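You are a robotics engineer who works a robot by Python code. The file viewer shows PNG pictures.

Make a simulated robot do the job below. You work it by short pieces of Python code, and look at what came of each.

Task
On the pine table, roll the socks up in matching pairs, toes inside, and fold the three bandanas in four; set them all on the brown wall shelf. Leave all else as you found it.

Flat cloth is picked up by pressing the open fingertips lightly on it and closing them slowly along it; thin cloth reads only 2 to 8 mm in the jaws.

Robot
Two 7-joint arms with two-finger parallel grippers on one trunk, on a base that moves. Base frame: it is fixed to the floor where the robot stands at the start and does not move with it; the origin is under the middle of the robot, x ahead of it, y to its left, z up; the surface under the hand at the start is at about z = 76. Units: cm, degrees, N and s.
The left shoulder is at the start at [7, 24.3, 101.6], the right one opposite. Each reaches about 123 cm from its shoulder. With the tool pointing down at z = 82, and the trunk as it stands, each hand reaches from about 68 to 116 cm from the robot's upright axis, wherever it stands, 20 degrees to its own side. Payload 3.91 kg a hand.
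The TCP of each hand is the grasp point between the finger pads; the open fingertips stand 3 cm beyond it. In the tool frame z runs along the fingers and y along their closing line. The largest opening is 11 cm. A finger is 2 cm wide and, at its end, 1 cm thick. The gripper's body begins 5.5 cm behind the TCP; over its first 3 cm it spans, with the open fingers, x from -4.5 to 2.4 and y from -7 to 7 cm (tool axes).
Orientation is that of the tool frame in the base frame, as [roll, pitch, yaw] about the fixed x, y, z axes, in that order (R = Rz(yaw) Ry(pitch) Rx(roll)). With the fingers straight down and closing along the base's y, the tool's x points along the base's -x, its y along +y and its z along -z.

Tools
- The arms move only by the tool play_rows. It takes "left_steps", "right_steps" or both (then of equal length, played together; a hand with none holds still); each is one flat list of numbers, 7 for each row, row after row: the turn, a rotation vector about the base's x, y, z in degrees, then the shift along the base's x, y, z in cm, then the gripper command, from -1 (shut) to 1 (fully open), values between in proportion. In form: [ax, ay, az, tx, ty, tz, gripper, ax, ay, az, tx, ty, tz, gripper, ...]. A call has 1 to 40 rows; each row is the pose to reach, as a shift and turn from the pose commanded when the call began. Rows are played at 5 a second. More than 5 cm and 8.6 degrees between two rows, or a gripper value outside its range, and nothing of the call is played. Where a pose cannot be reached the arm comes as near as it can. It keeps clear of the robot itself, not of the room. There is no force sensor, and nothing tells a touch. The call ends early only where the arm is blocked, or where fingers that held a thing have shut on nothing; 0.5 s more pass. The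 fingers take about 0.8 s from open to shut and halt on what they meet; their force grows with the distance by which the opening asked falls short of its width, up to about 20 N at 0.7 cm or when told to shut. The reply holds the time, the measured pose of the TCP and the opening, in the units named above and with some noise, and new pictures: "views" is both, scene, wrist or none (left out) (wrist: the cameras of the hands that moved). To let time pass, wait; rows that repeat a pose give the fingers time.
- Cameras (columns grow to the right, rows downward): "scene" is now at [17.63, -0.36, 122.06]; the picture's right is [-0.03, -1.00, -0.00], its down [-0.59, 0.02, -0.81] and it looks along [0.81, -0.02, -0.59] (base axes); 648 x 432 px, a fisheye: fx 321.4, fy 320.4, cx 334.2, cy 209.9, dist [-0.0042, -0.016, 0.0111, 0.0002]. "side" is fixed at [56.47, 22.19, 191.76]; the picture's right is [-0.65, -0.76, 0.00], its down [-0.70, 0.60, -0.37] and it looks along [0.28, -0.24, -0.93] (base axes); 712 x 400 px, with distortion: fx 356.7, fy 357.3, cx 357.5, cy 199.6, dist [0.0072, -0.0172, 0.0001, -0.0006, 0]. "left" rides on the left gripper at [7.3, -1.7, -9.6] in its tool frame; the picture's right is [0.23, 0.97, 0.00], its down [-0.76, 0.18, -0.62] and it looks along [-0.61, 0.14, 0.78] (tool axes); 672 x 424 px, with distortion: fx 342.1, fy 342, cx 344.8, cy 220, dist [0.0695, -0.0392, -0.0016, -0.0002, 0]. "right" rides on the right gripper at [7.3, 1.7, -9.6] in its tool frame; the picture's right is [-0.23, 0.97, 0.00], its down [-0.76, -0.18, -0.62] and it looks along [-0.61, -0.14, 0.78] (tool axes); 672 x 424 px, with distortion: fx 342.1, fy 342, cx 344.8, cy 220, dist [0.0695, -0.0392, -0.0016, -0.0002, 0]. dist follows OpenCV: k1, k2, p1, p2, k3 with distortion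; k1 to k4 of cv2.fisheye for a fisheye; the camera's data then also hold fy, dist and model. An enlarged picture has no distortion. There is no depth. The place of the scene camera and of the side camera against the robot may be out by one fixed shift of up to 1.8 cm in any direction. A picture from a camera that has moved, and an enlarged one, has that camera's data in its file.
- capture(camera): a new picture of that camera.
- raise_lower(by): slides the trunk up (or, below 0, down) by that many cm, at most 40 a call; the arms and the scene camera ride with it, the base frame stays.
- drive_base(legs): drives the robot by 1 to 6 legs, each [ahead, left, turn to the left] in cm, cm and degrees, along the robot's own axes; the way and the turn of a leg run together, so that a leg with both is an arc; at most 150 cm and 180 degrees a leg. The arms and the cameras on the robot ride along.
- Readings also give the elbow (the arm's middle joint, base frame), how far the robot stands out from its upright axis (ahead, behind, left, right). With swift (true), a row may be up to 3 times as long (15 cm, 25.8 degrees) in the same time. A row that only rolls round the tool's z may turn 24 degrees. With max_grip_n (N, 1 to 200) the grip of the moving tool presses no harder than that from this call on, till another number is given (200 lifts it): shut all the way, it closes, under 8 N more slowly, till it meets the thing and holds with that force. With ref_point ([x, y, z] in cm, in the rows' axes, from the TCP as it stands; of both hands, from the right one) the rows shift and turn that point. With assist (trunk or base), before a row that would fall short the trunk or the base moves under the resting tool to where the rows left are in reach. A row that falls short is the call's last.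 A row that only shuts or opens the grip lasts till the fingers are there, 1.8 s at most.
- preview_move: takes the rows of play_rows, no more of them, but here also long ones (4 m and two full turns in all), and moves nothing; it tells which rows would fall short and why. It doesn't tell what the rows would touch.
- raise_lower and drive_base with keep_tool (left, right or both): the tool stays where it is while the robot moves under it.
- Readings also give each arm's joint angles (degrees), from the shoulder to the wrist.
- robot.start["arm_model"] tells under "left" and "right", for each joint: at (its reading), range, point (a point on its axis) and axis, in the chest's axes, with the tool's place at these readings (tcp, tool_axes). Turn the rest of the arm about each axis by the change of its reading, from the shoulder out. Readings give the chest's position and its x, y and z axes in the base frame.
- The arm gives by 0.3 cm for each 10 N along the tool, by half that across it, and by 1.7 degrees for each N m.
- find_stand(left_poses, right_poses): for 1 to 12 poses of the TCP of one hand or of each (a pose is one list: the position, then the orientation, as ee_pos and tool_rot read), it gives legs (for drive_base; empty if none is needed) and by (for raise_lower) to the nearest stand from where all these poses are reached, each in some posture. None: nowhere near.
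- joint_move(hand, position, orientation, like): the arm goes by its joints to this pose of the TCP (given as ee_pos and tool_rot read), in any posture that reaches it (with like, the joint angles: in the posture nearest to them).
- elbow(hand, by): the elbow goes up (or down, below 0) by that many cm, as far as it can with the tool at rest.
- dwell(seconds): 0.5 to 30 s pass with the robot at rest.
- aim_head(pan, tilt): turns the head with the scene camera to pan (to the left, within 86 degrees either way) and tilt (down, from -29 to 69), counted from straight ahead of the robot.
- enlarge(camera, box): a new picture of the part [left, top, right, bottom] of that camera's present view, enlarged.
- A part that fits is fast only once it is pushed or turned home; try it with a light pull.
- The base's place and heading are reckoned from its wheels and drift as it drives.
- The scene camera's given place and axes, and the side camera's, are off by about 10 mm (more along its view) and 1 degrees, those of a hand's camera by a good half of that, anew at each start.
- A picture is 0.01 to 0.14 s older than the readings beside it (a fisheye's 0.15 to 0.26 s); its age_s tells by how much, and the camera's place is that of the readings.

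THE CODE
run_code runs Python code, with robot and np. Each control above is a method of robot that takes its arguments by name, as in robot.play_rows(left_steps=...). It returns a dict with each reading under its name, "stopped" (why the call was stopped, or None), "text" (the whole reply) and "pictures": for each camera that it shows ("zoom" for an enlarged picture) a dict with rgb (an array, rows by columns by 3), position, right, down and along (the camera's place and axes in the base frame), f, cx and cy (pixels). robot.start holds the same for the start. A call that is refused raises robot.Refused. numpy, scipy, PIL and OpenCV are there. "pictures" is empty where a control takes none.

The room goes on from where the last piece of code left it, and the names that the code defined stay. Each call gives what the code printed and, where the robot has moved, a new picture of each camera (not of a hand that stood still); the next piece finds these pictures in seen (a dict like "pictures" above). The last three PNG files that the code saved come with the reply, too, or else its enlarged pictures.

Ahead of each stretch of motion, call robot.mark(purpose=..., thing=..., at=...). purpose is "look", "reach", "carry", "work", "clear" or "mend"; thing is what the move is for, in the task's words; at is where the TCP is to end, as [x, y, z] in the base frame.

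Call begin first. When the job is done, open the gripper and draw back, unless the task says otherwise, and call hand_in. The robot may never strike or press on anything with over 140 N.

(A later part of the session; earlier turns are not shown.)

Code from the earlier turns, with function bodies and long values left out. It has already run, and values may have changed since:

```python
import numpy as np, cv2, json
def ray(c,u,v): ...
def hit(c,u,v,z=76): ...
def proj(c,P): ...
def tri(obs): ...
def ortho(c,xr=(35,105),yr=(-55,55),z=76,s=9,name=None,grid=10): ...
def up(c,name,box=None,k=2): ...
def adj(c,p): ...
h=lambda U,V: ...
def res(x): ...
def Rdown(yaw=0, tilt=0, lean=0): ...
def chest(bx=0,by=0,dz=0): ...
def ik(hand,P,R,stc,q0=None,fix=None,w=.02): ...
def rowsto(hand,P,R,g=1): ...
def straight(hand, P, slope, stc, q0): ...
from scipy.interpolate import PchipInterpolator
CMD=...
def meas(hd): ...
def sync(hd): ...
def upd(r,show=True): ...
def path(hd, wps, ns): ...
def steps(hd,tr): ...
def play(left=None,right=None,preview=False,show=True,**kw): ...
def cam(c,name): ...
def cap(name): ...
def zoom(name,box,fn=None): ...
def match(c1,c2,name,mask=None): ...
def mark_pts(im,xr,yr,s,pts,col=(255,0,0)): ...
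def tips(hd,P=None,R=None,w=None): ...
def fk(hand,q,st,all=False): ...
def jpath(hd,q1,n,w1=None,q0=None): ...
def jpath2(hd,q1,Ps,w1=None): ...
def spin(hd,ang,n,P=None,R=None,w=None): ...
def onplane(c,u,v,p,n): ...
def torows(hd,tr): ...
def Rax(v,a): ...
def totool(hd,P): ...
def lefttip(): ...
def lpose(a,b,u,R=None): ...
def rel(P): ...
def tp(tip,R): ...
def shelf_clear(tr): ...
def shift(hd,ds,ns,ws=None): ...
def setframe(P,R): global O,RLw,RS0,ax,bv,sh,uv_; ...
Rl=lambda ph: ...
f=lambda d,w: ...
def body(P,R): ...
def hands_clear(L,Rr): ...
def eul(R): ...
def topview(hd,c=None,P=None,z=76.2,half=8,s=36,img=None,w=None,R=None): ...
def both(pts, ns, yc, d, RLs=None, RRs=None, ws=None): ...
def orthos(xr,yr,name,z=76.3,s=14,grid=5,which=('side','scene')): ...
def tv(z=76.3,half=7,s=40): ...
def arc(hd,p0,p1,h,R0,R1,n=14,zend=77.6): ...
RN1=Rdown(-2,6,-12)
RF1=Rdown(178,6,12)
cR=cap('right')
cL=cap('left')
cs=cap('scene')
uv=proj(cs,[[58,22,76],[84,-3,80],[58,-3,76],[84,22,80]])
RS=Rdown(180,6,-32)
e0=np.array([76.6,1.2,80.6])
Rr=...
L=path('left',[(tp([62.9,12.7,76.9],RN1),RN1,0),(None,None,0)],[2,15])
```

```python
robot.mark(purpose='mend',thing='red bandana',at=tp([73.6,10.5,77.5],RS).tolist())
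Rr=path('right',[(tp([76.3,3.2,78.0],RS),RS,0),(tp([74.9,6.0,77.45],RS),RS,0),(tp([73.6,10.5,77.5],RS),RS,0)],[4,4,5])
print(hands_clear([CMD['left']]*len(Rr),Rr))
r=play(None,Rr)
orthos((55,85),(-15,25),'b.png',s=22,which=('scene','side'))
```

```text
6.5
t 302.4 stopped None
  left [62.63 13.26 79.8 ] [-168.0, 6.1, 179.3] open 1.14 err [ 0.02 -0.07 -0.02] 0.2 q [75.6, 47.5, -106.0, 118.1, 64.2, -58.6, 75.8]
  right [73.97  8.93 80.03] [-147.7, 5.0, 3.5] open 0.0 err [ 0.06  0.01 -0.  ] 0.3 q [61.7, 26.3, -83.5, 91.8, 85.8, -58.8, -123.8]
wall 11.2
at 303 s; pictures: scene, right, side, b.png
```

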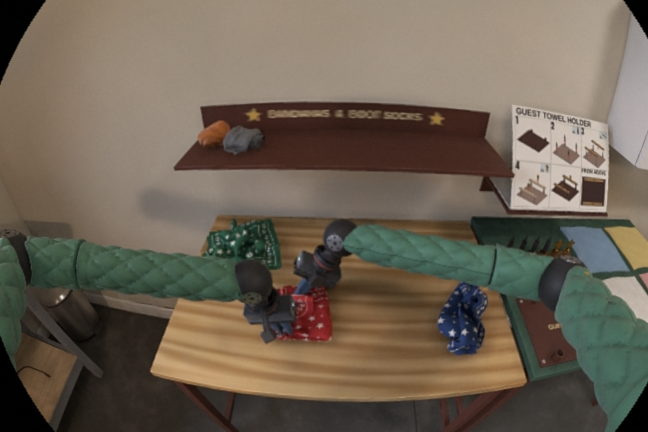

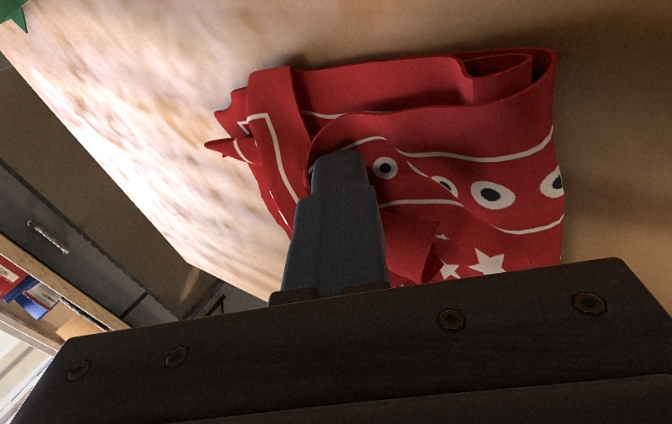

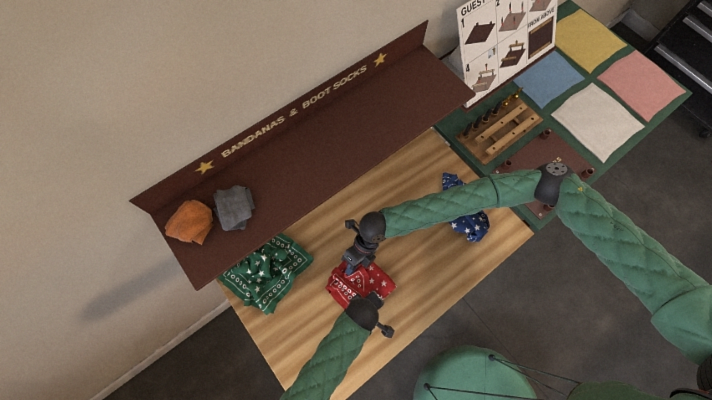

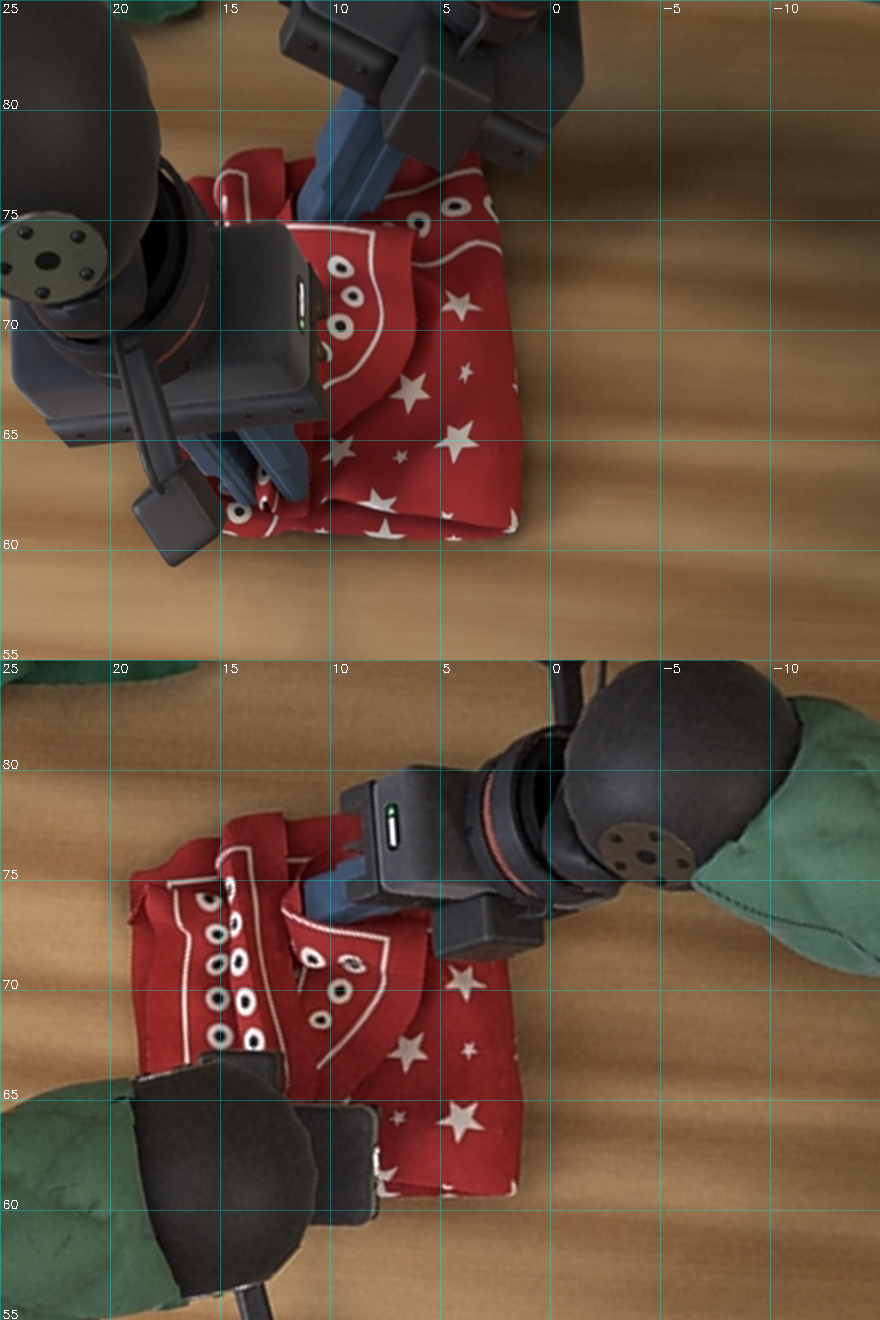

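```python
robot.mark(purpose='mend',thing='red bandana',at=tp([72.8,17.5,77.8],RS).tolist())
Rr=path('right',[(tp([72.6,14.0,77.7],RS),RS,0),(tp([72.8,17.5,77.8],RS),RS,0)],[4,4])
print(hands_clear([CMD['left']]*len(Rr),Rr))
r=play(None,Rr)
orthos((55,85),(-15,25),'b.png',s=22,which=('scene','side'))
```

```text
2.7
t 304.6 stopped None
  left [62.62 13.26 79.81] [-168.0, 6.1, 179.3] open 1.14 err [ 0.01 -0.07 -0.01] 0.2 q [75.7, 47.5, -106.0, 118.2, 64.2, -58.8, 75.8]
  right [73.18 15.91 80.3 ] [-147.8, 5.0, 3.5] open 0.0 err [ 0.07 -0.01 -0.03] 0.3 q [62.5, 20.2, -84.6, 89.3, 83.6, -58.3, -119.5]
wall 9.7
at 305 s; pictures: scene, right, side, b.png
```

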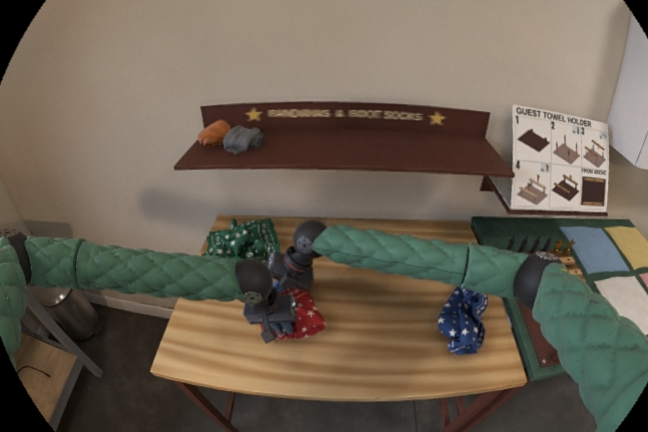

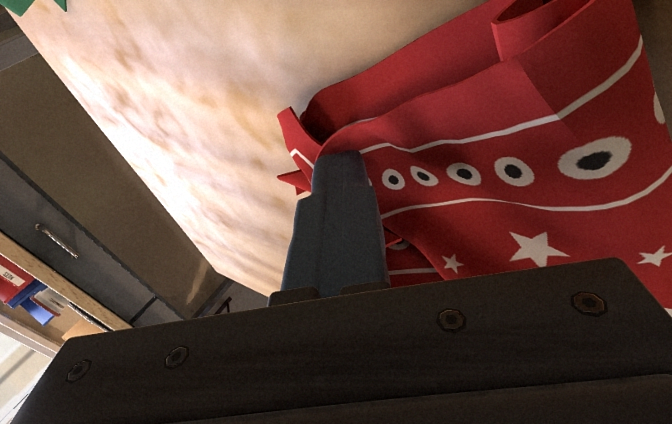

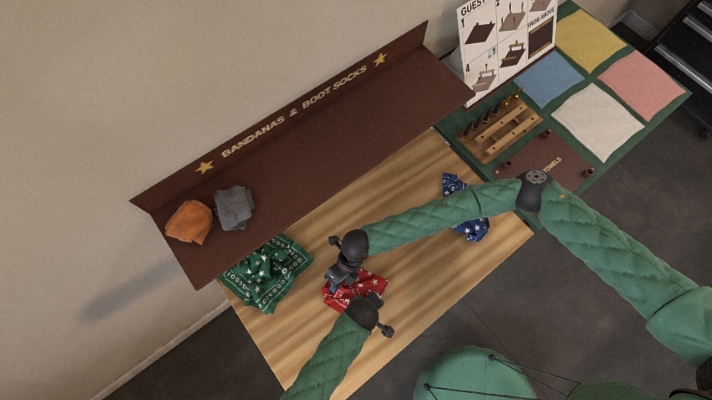

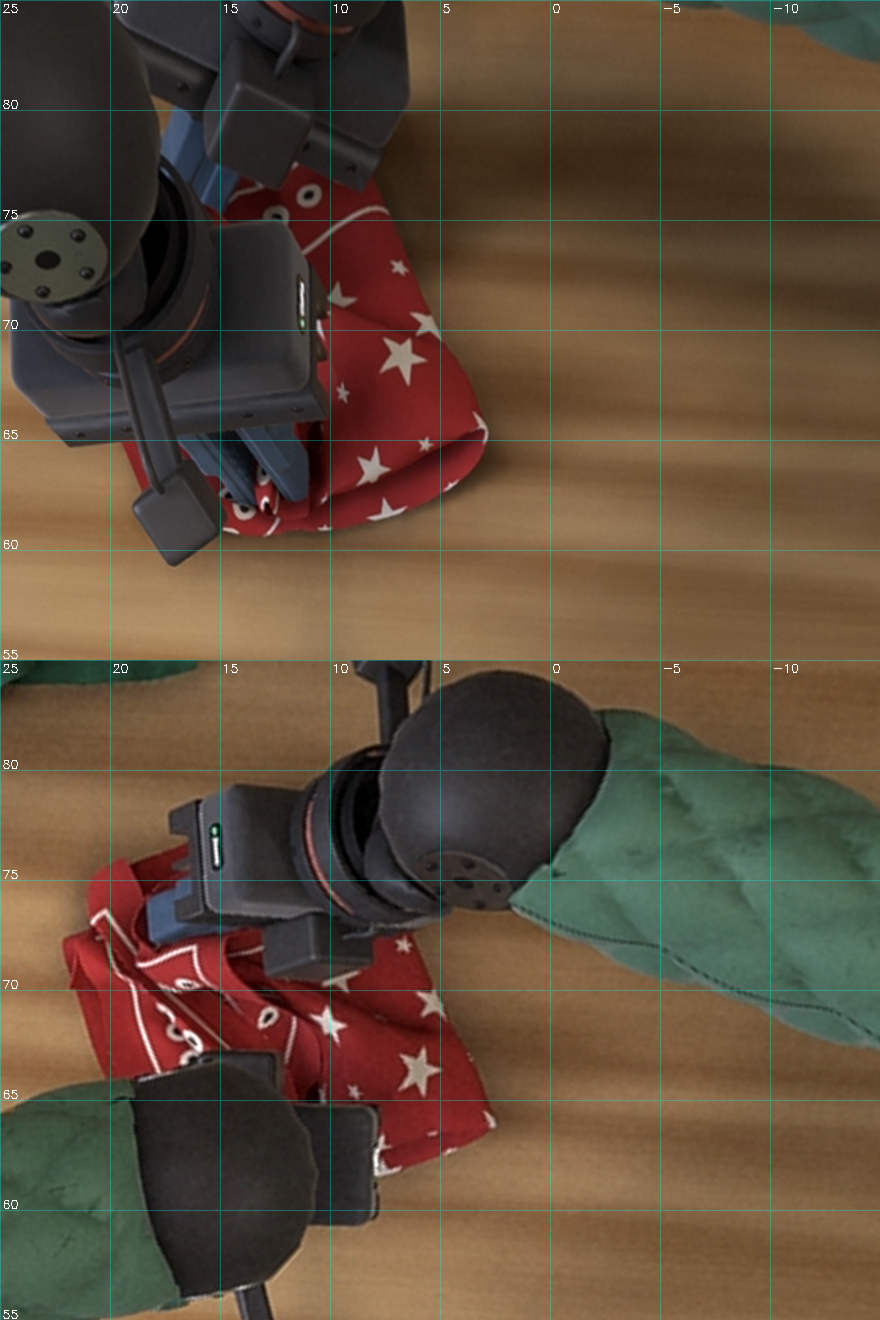

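```python
robot.mark(purpose='clear',thing='red bandana',at=[61,22,90])
L=path('left',[(tp([62.5,14.0,77.3],RN1),RN1,3.2),(tp([62,15.5,81],RN1),RN1,3.2),(tp([59,22,86],RN1),Rdown(-2,6,-12),3.2)],[3,3,4])
Rr=path('right',[(tp([73.0,18.2,79],RS),RS,0),(tp([74,16,83],RS),RS,0),(tp([76,7,86],RS),Rdown(180,6,-20),0)],[3,3,4])
print(hands_clear(L,Rr),shelf_clear(Rr))
r=play(L,Rr)
orthos((55,85),(-10,30),'b.png',s=22,which=('scene','side'))
```

```text
2.9 2.9
t 307.2 stopped None
  left [58.76 22.59 88.88] [-167.7, 6.0, 179.1] open 3.19 err [ 0.05 -0.04 -0.04] 0.3 q [82.1, 61.6, -104.9, 128.2, 71.5, -61.7, 68.2]
  right [76.39  5.37 88.5 ] [-160.0, 5.8, 2.1] open 0.0 err [ 0.08 -0.05 -0.03] 0.2 q [70.7, 27.0, -84.7, 93.8, 86.5, -71.8, -117.3]
wall 12.9
at 307 s; pictures: scene, right, left, side, b.png
```

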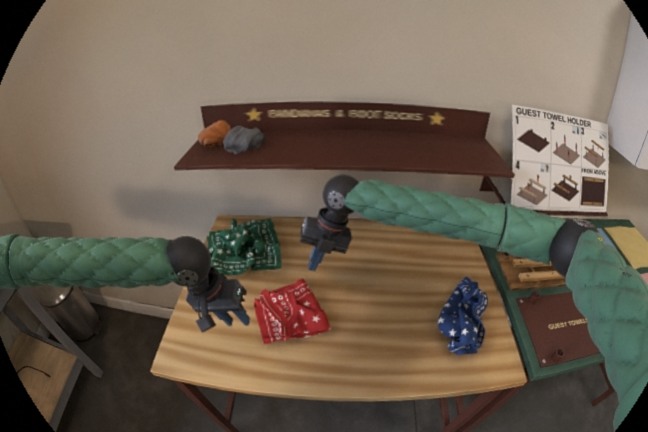

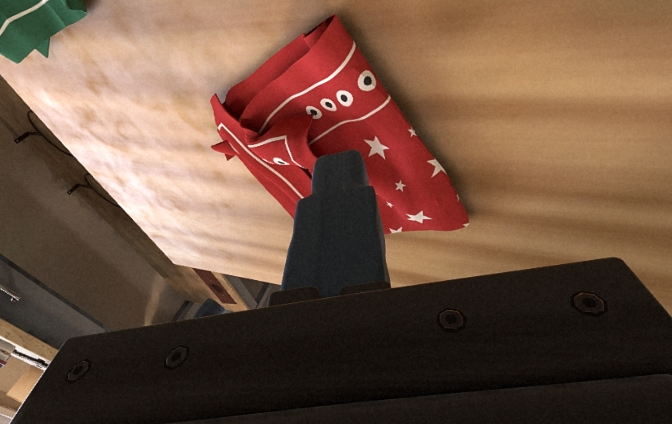

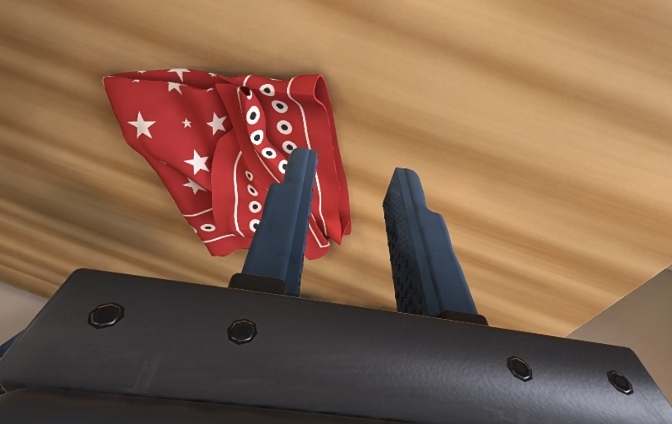

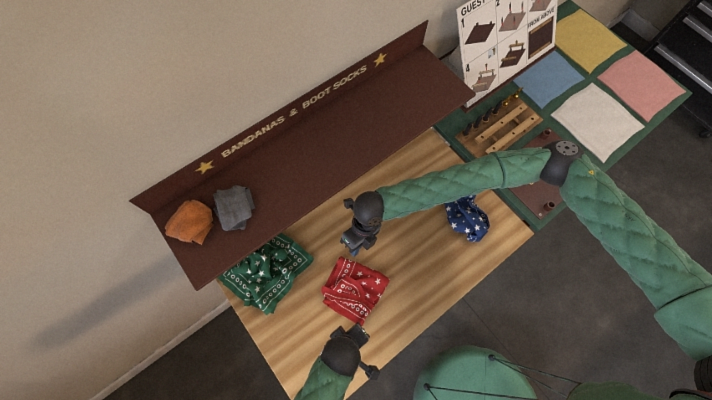

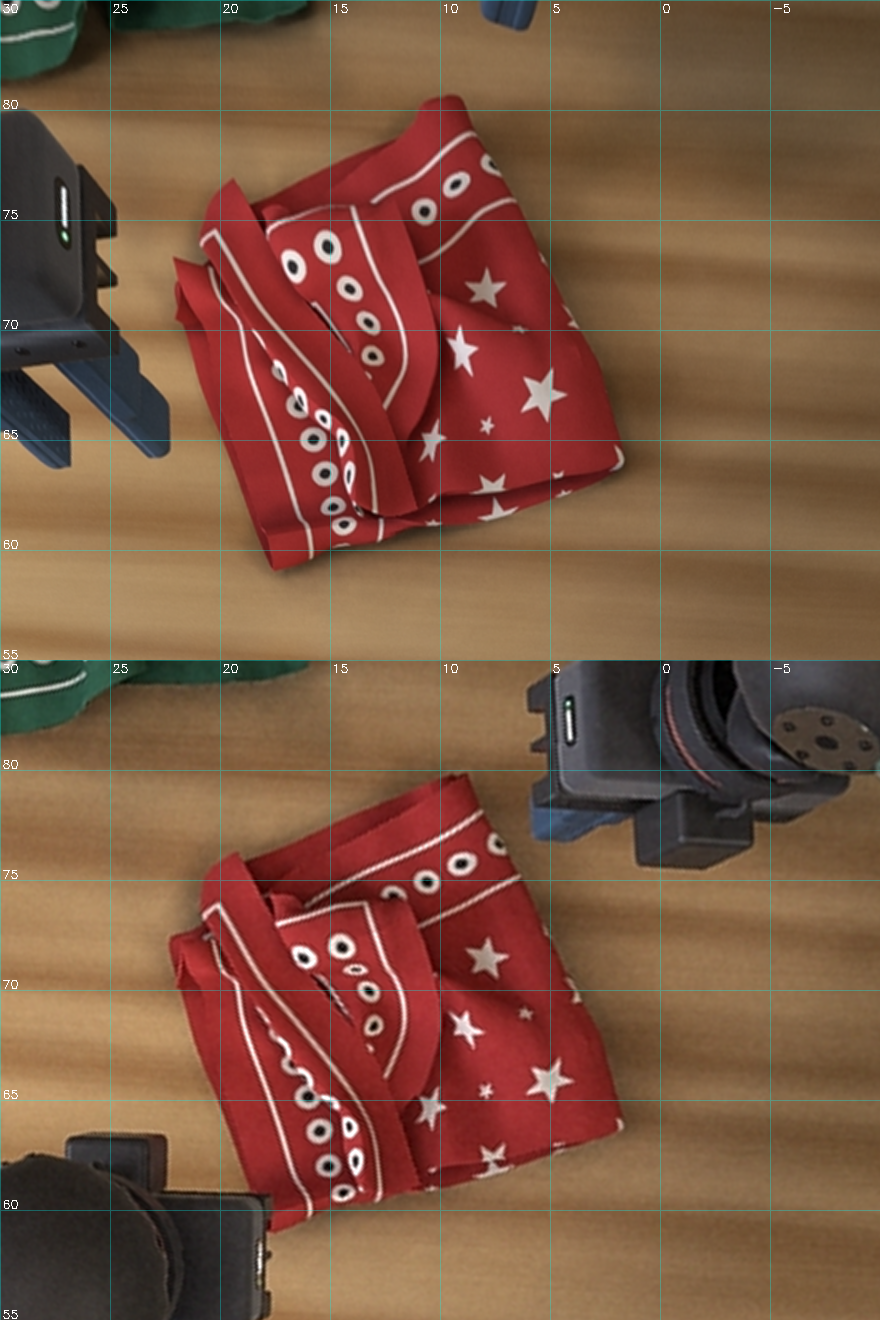

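```python
def uv_(a): a=np.radians(a);return np.array([np.cos(a),np.sin(a),0]),np.array([-np.sin(a),np.cos(a),0])
u,n=uv_(24)
RN=Rdown(24,6);RF=Rdown(204,6)
pn=np.array([63.8,1.7,80])+2.3*u+1.3*n;pf=np.array([79.6,8.7,80])-2.6*u+1.3*n
print(pn,pf,np.linalg.norm(pn-pf))
robot.mark(purpose='reach',thing='red bandana',at=tp(pn,RN).tolist())
L=path('left',[(tp(pn+[-2,5,3.5],RN),Rdown(18,6,-3),4.6),(tp(pn,RN),RN,4.6)],[6,4])
Rr=path('right',[(tp(pf+[0,0,3],RF),Rdown(198,6,-4),4.6),(tp(pf,RF),RF,4.6)],[6,4])
print(hands_clear(L,Rr),shelf_clear(Rr));play(L,Rr,preview=True)
r=play(L,Rr,max_grip_n=200)
tv(z=77)
```

```text
[65.37239692  3.82310337 80.        ] [76.69602417  8.83009382 80.        ] 12.381215110950125
4.5 2.4
{'left': [3.0, 3.7], 'right': [0.9, 4.0]} every row is in reach
t 309.8 stopped None
  left [65.07  3.63 83.  ] [-179.9, 6.4, -156.1] open 4.69 err [-0.02 -0.07  0.02] 0.4 q [78.9, 32.3, -104.4, 113.0, 66.0, -77.3, 109.6]
  right [77.05  8.94 82.99] [179.8, 6.1, 24.2] open 4.62 err [ 0.07 -0.02  0.01] 0.3 q [75.6, 15.7, -95.7, 84.6, 80.7, -83.4, -133.9]
wall 2.6
at 310 s; pictures: scene, right, left, side, a.png
```

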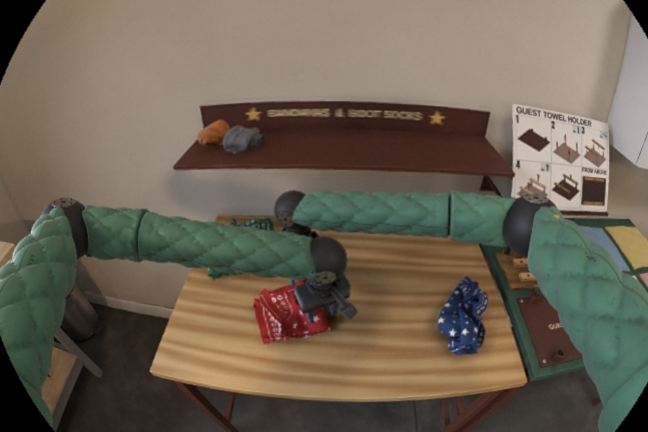

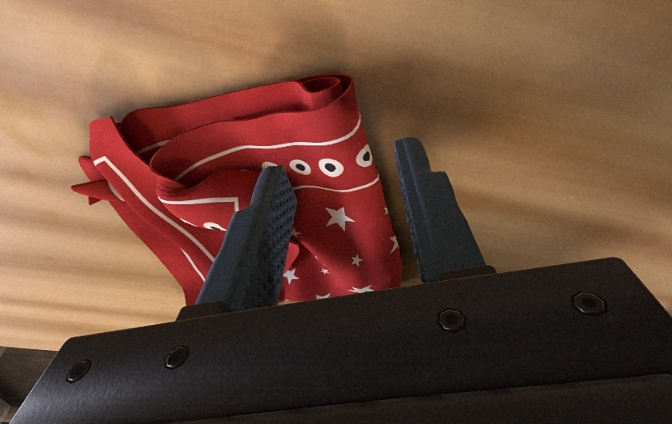

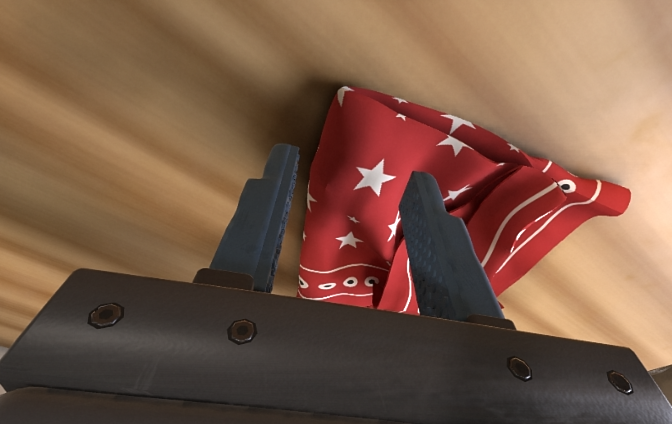

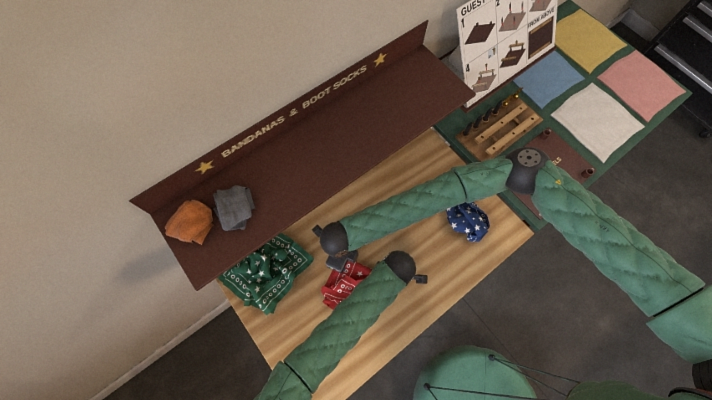

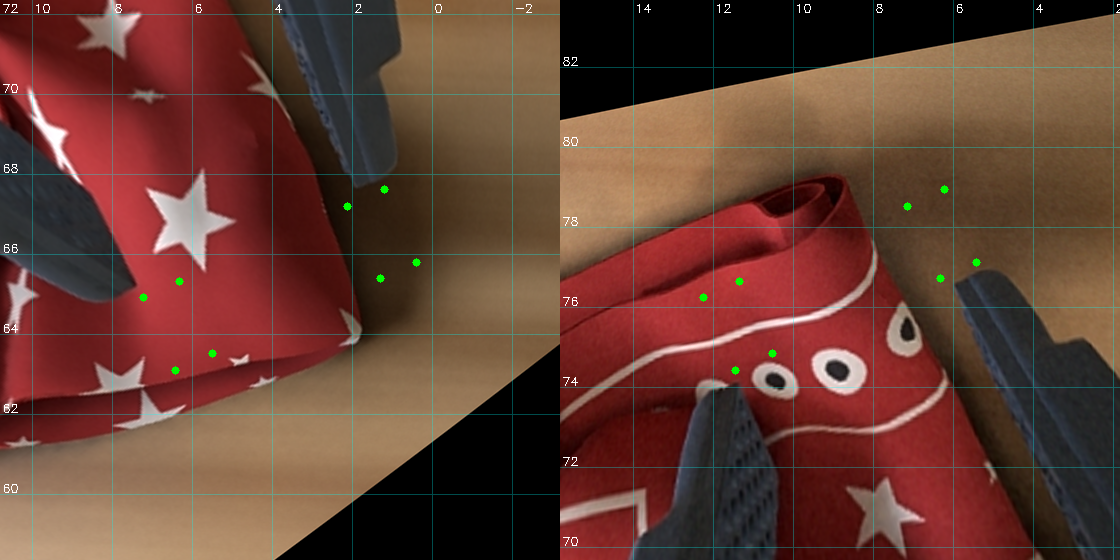

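```python
RN=Rdown(24,6,3);RF=Rdown(204,6,-3)
pn=pn-.45*n+.3*u;pf=pf-.45*n+.1*u;pn[2]=pf[2]=76.45
robot.mark(purpose='reach',thing='red bandana',at=tp(pn,RN).tolist())
def pinch(hd,p,R,w0,d=np.zeros(3),pre=(3,2),nc=5):
    # come down, close slowly to 1.5 and then shut; d: shift of the middle while closing
    a=path(hd,[(tp(p+[0,0,.8],R),R,w0),(tp(p,R),R,w0)],list(pre))
    for w in list(np.linspace(w0,1.5,nc+1)[1:])+[0]:
        a.append((tp(p+d*(1-w/w0),R),R,w))
    return a
L=pinch('left',pn,RN,3.8,1.0*n,nc=4);Rr=pinch('right',pf,RF,3.8,1.0*n,nc=4)
r=play(L,Rr)
```

```text
t 312.3 stopped None
  left [65.21  4.11 79.46] [177.2, 6.3, -156.4] open 1.01 err [ 0.01 -0.07  0.03] 0.4 q [77.3, 30.9, -106.2, 110.0, 65.3, -77.6, 108.8]
  right [76.96  9.3  79.5 ] [-177.0, 6.1, 24.5] open 0.72 err [ 0.05 -0.06  0.07] 0.2 q [72.6, 15.5, -95.1, 82.4, 80.3, -80.4, -136.2]
wall 12.4
at 312 s; pictures: scene, right, left, side
```

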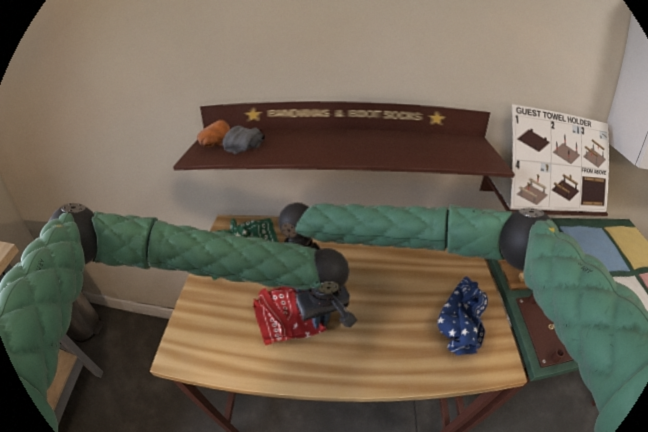

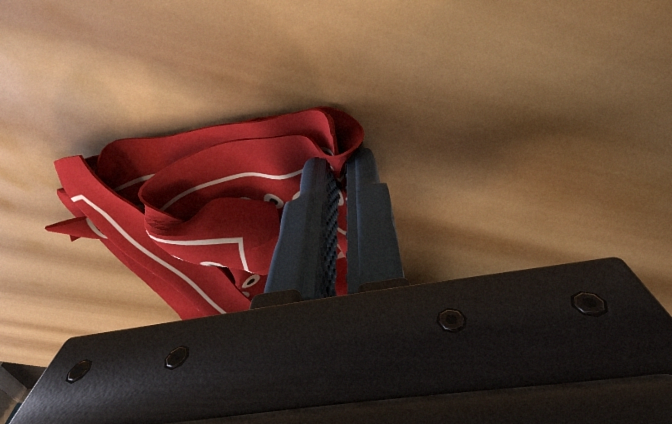

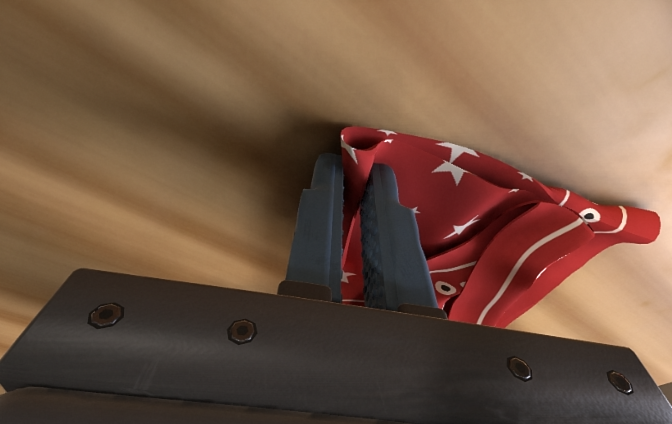

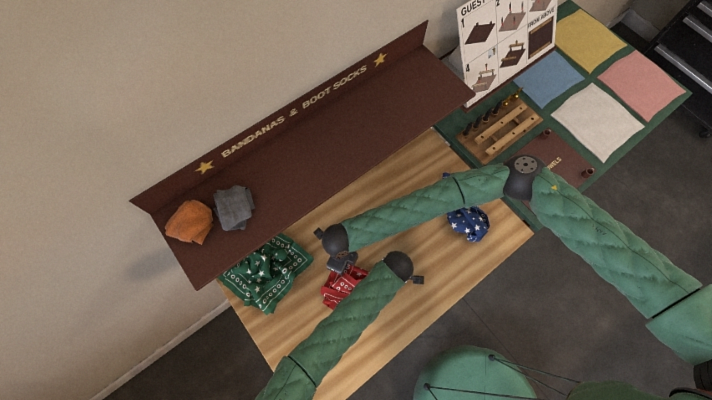

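```python
def tipof(hd): return CMD[hd][0]+3*CMD[hd][1][:,2]
def pairpose(c,psi,lam,d,til=6):
    u,n=uv_(psi);c=np.array(c,float)
    A=Rdown(psi,til,lam);B=Rdown(psi+180,til,-lam)
    return (tp(c-d/2*u,A),A),(tp(c+d/2*u,B),B)
def pair(keys,ns,d,w=0,til=6):
    # keys: [x,y,z,psi,lam] of the middle between the two fingertips, the first being the present one
    from scipy.interpolate import CubicHermiteSpline
    V=np.array(keys,float);tk=np.r_[0,np.cumsum(ns)];t=np.arange(1,tk[-1]+1)
    D=PchipInterpolator(tk,V).derivative()(tk);D[0]=.4*(V[1]-V[0])/ns[0];D[-1]=.2*(V[-1]-V[-2])/ns[-1]
    X=CubicHermiteSpline(tk,V,D)(t);L=[];Rr=[]
    W=np.interp(t,tk,w) if isinstance(w,list) else np.full(len(t),w)
    Ds=np.interp(t,tk,d) if isinstance(d,list) else np.full(len(t),d)
    for x,wi,di in zip(X,W,Ds):
        a,b=pairpose(x[:3],x[3],x[4],di,til);L.append((a[0],a[1],wi));Rr.append((b[0],b[1],wi))
    return L,Rr
a,b=tipof('left'),tipof('right');c0=(a+b)/2;dd=np.linalg.norm(b-a);psi0=np.degrees(np.arctan2(b[1]-a[1],b[0]-a[0]));print(c0,dd,psi0)
keys=[[*c0,psi0,3],[67.5,10,86,20,3],[65,10,95,8,3],[66,8,111,-45,6],[72,7,124,-87,14]]
L,Rr=pair(keys,[5,4,8,8],dd)
print(hands_clear(L,Rr),shelf_clear(L),shelf_clear(Rr));play(L,Rr,preview=True)
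```

```text
[70.99321448  6.91039593 76.45      ] 12.181215773916254 23.851267886952453
4.3 19.3 3.0
{'left': [2.6, 7.6], 'right': [2.5, 7.6]} every row is in reach
at 312 s; pictures: scene, side
```

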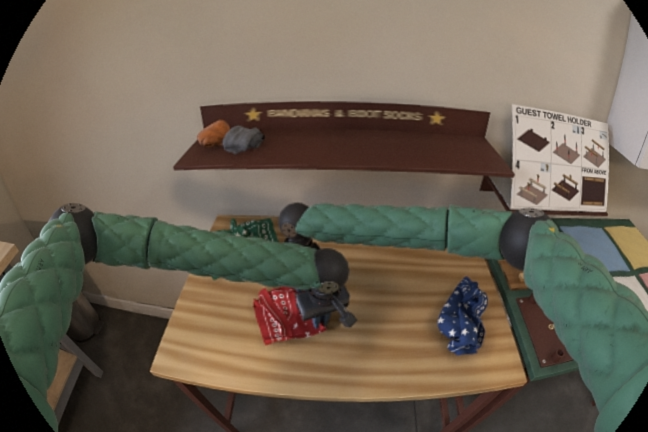

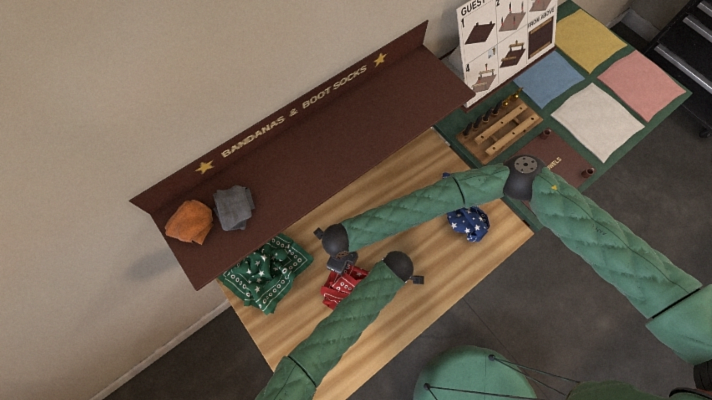

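```python
robot.mark(purpose='carry',thing='red bandana',at=L[-1][0].tolist())
Lr,Rrr=L[11:],Rr[11:]
r=play(L[:11],Rr[:11])
def zbox(name,P,rad,fn=None):
    c=cap(name);P=np.array(P,float);uv=proj(c,[P+rad*np.array([a,b,e]) for a in(-1,1) for b in(-1,1) for e in(-1,1)]);H,W=c['rgb'].shape[:2]
    return zoom(name,[max(np.nanmin(uv[:,0]),0),max(np.nanmin(uv[:,1]),0),min(np.nanmax(uv[:,0]),W),min(np.nanmax(uv[:,1]),H)],fn)
m=(tipof('left')+tipof('right'))/2
z1=zbox('scene',m-[0,0,7],11,'a.png');z2=zbox('side',m-[0,0,7],11,'b.png')
```

```text
t 315.7 stopped None
  left [ 58.61   9.75 102.23] [177.1, 6.1, 176.8] open 0.97 err [-0.06 -0.11  0.03] 0.5 q [93.0, 42.4, -99.5, 129.8, 80.0, -85.2, 85.1]
  right [ 71.51   9.29 102.21] [-176.7, 5.9, -2.1] open 0.62 err [ 0.04 -0.01  0.01] 0.1 q [83.0, 21.0, -86.4, 99.7, 89.5, -89.6, -99.3]
wall 27.4
at 317 s; pictures: scene, right, left, side, a.png, b.png
```

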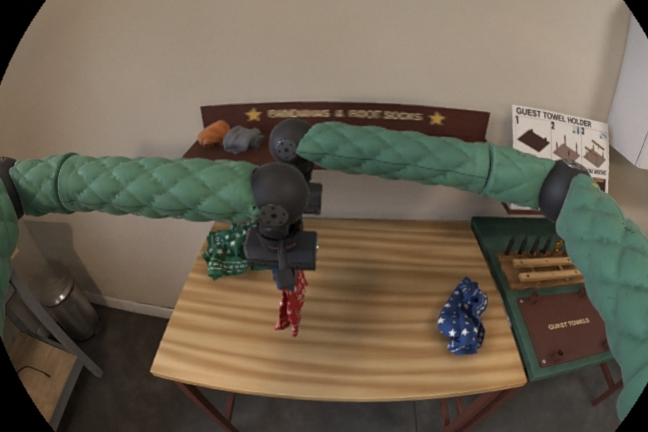

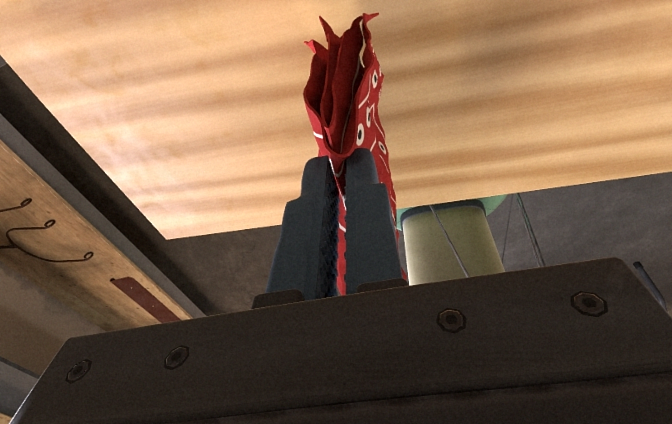

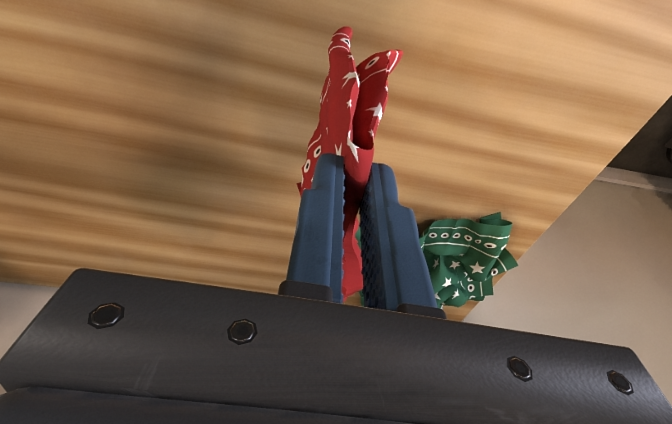

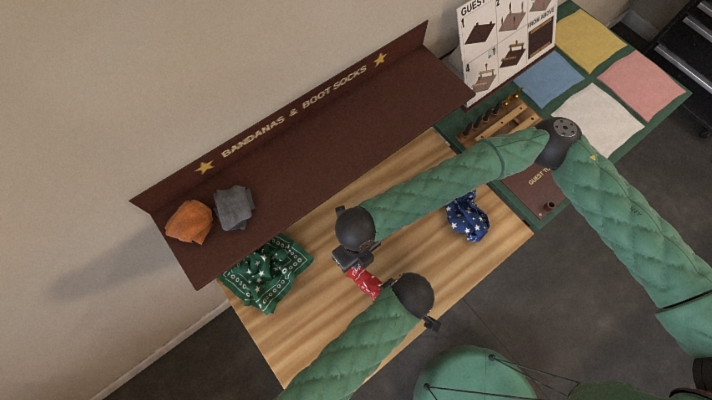

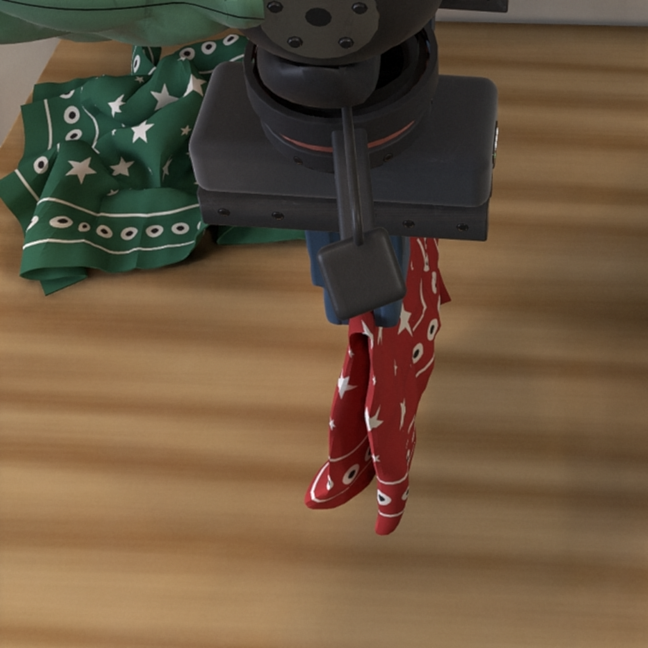

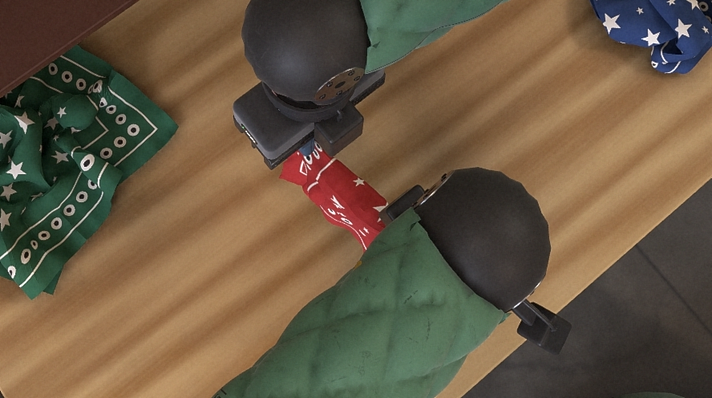

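```python
cL=cap('left');print(tri([(cL,343,28),(z1,385,533)]),tri([(cL,398,51),(z1,308,506)]),tipof('left'),tipof('right'))
m=(tipof('left')+tipof('right'))/2;a,b=tipof('left'),tipof('right');psi0=np.degrees(np.arctan2(b[1]-a[1],b[0]-a[0]))
keys=[[*m,psi0,3.4],[66,8,111,-42,6],[71,7,124,-82,14],[86,6,129.5,-92.7,24],[105.5,5.5,127.5,-92.7,30]]
L,Rr=pair(keys,[7,7,6,8],dd)
print(hands_clear(L,Rr),shelf_clear(L),shelf_clear(Rr));play(L,Rr,preview=True)
```

```text
(array([58.73020648,  9.95698047, 81.24801182]), [0.23, 0.23]) (array([59.07638897, 14.03393536, 83.17448882]), [0.04, 0.04]) [58.99128782 10.02034417 99.22561252] [71.16049789  9.47965583 99.22561252]
4.3 17.2 3.6
{'left': [3.2, 6.8], 'right': [3.1, 6.8]} every row is in reach
at 317 s; pictures: scene, side
```

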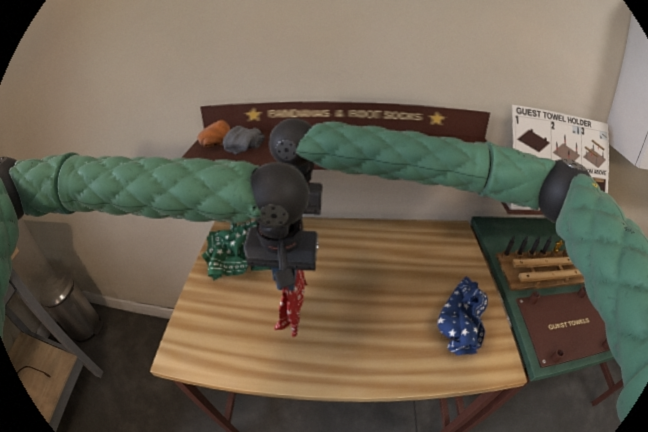

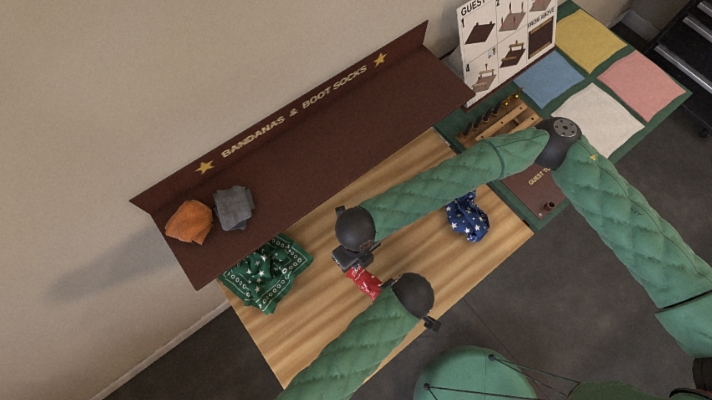

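```python
keys=[[*m,psi0,3.4],[66,8,111,-42,6],[70.5,7,124.5,-82,14],[86,6,130,-92.7,24],[105.3,5.5,128.2,-92.7,30]]
L,Rr=pair(keys,[7,7,6,9],dd)
robot.mark(purpose='carry',thing='red bandana',at=L[-1][0].tolist())
r=play(L,Rr)
m=(tipof('left')+tipof('right'))/2
z1=zbox('scene',m-[0,0,9],13,'a.png');z2=zbox('side',m-[0,0,9],13,'b.png')
```

```text
t 323.1 stopped None
  left [104.08  11.89 130.79] [150.1, 5.4, 83.9] open 0.34 err [-0.03 -0.08  0.01] 0.5 q [103.1, 27.3, -87.8, 70.4, 83.3, -74.4, -50.0]
  right [103.6   -0.86 130.77] [-150.1, 5.0, -89.3] open 0.45 err [ 0.09 -0.03 -0.01] 0.5 q [99.8, 18.0, -81.5, 67.3, 74.1, -80.5, -39.7]
wall 73.3
at 324 s; pictures: scene, right, left, side, a.png, b.png
```

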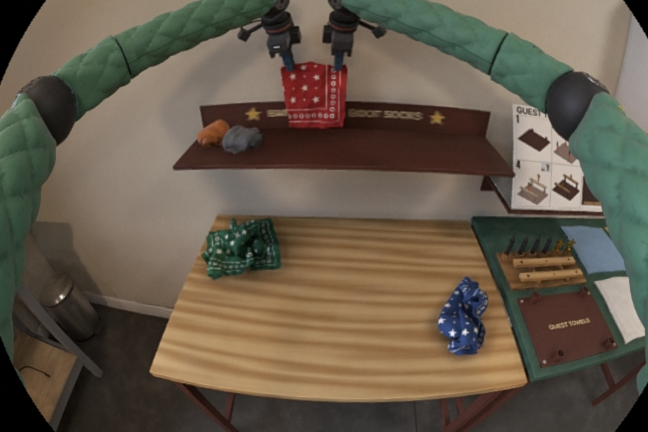

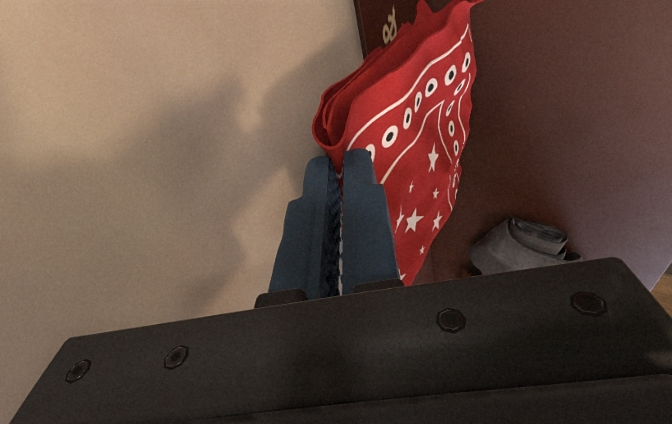

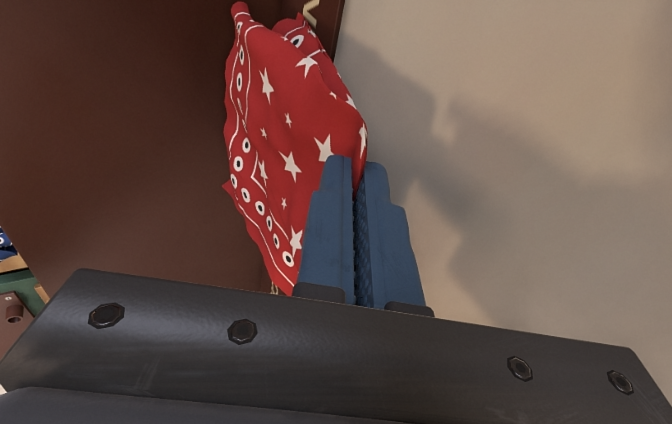

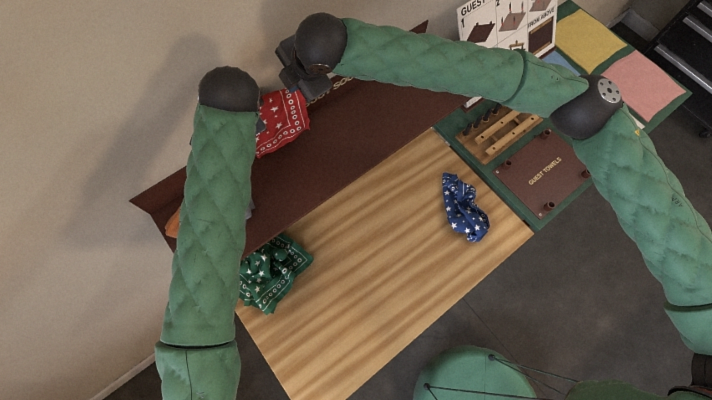

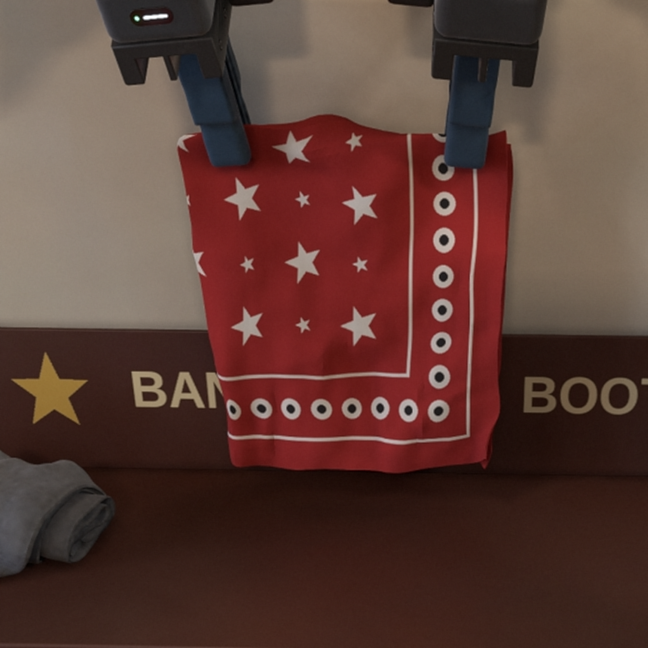

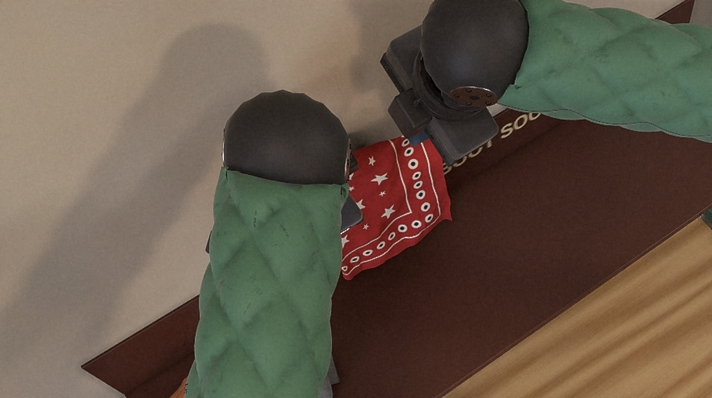

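```python
print(tri([(z1,232,466),(z2,346,279)]),tri([(z1,487,467),(z2,450,220)]))
keys=[[*m,-92.7,30],[104.0,5.55,126.0,-92.7,31],[100.8,5.7,123.0,-92.7,34],[96,5.9,118.2,-92.7,39],[92.3,6.1,113.3,-92.7,44],[90.3,6.2,110.2,-92.7,47]]
L,Rr=pair(keys,[3,3,4,4,4],dd)
print(hands_clear(L,Rr),shelf_clear(L),shelf_clear(Rr));play(L,Rr,preview=True)
robot.mark(purpose='carry',thing='red bandana',at=L[-1][0].tolist())
r=play(L,Rr)
orthos((82,114),(-15,30),'a.png',z=109.2,s=20,which=('side',))
z1=zbox('scene',[97,6,110],13,'b.png')
```

```text
(array([105.8894425 ,  12.82002898, 110.76693487]), [0.19, 0.19]) (array([103.96132093,  -2.13922415, 111.38485463]), [0.1, 0.1])
4.3 -0.2 -0.2
{'left': [1.8, 1.3], 'right': [1.8, 1.3]} every row is in reach
t 328.9 stopped None
  left [ 88.36  12.6  112.2 ] [132.9, 4.0, 82.4] open 0.35 err [-0.06 -0.1  -0.03] 0.5 q [93.0, 43.4, -94.5, 108.4, 48.6, -61.7, -18.8]
  right [ 8.7820e+01 -1.0000e-01  1.1223e+02] [-132.9, 3.9, -88.3] open 0.45 err [ 0.   -0.01 -0.  ] 0.2 q [89.9, 30.5, -90.5, 104.8, 43.9, -74.1, -8.9]
wall 40.5
at 329 s; pictures: scene, right, left, side, a.png, b.png
```

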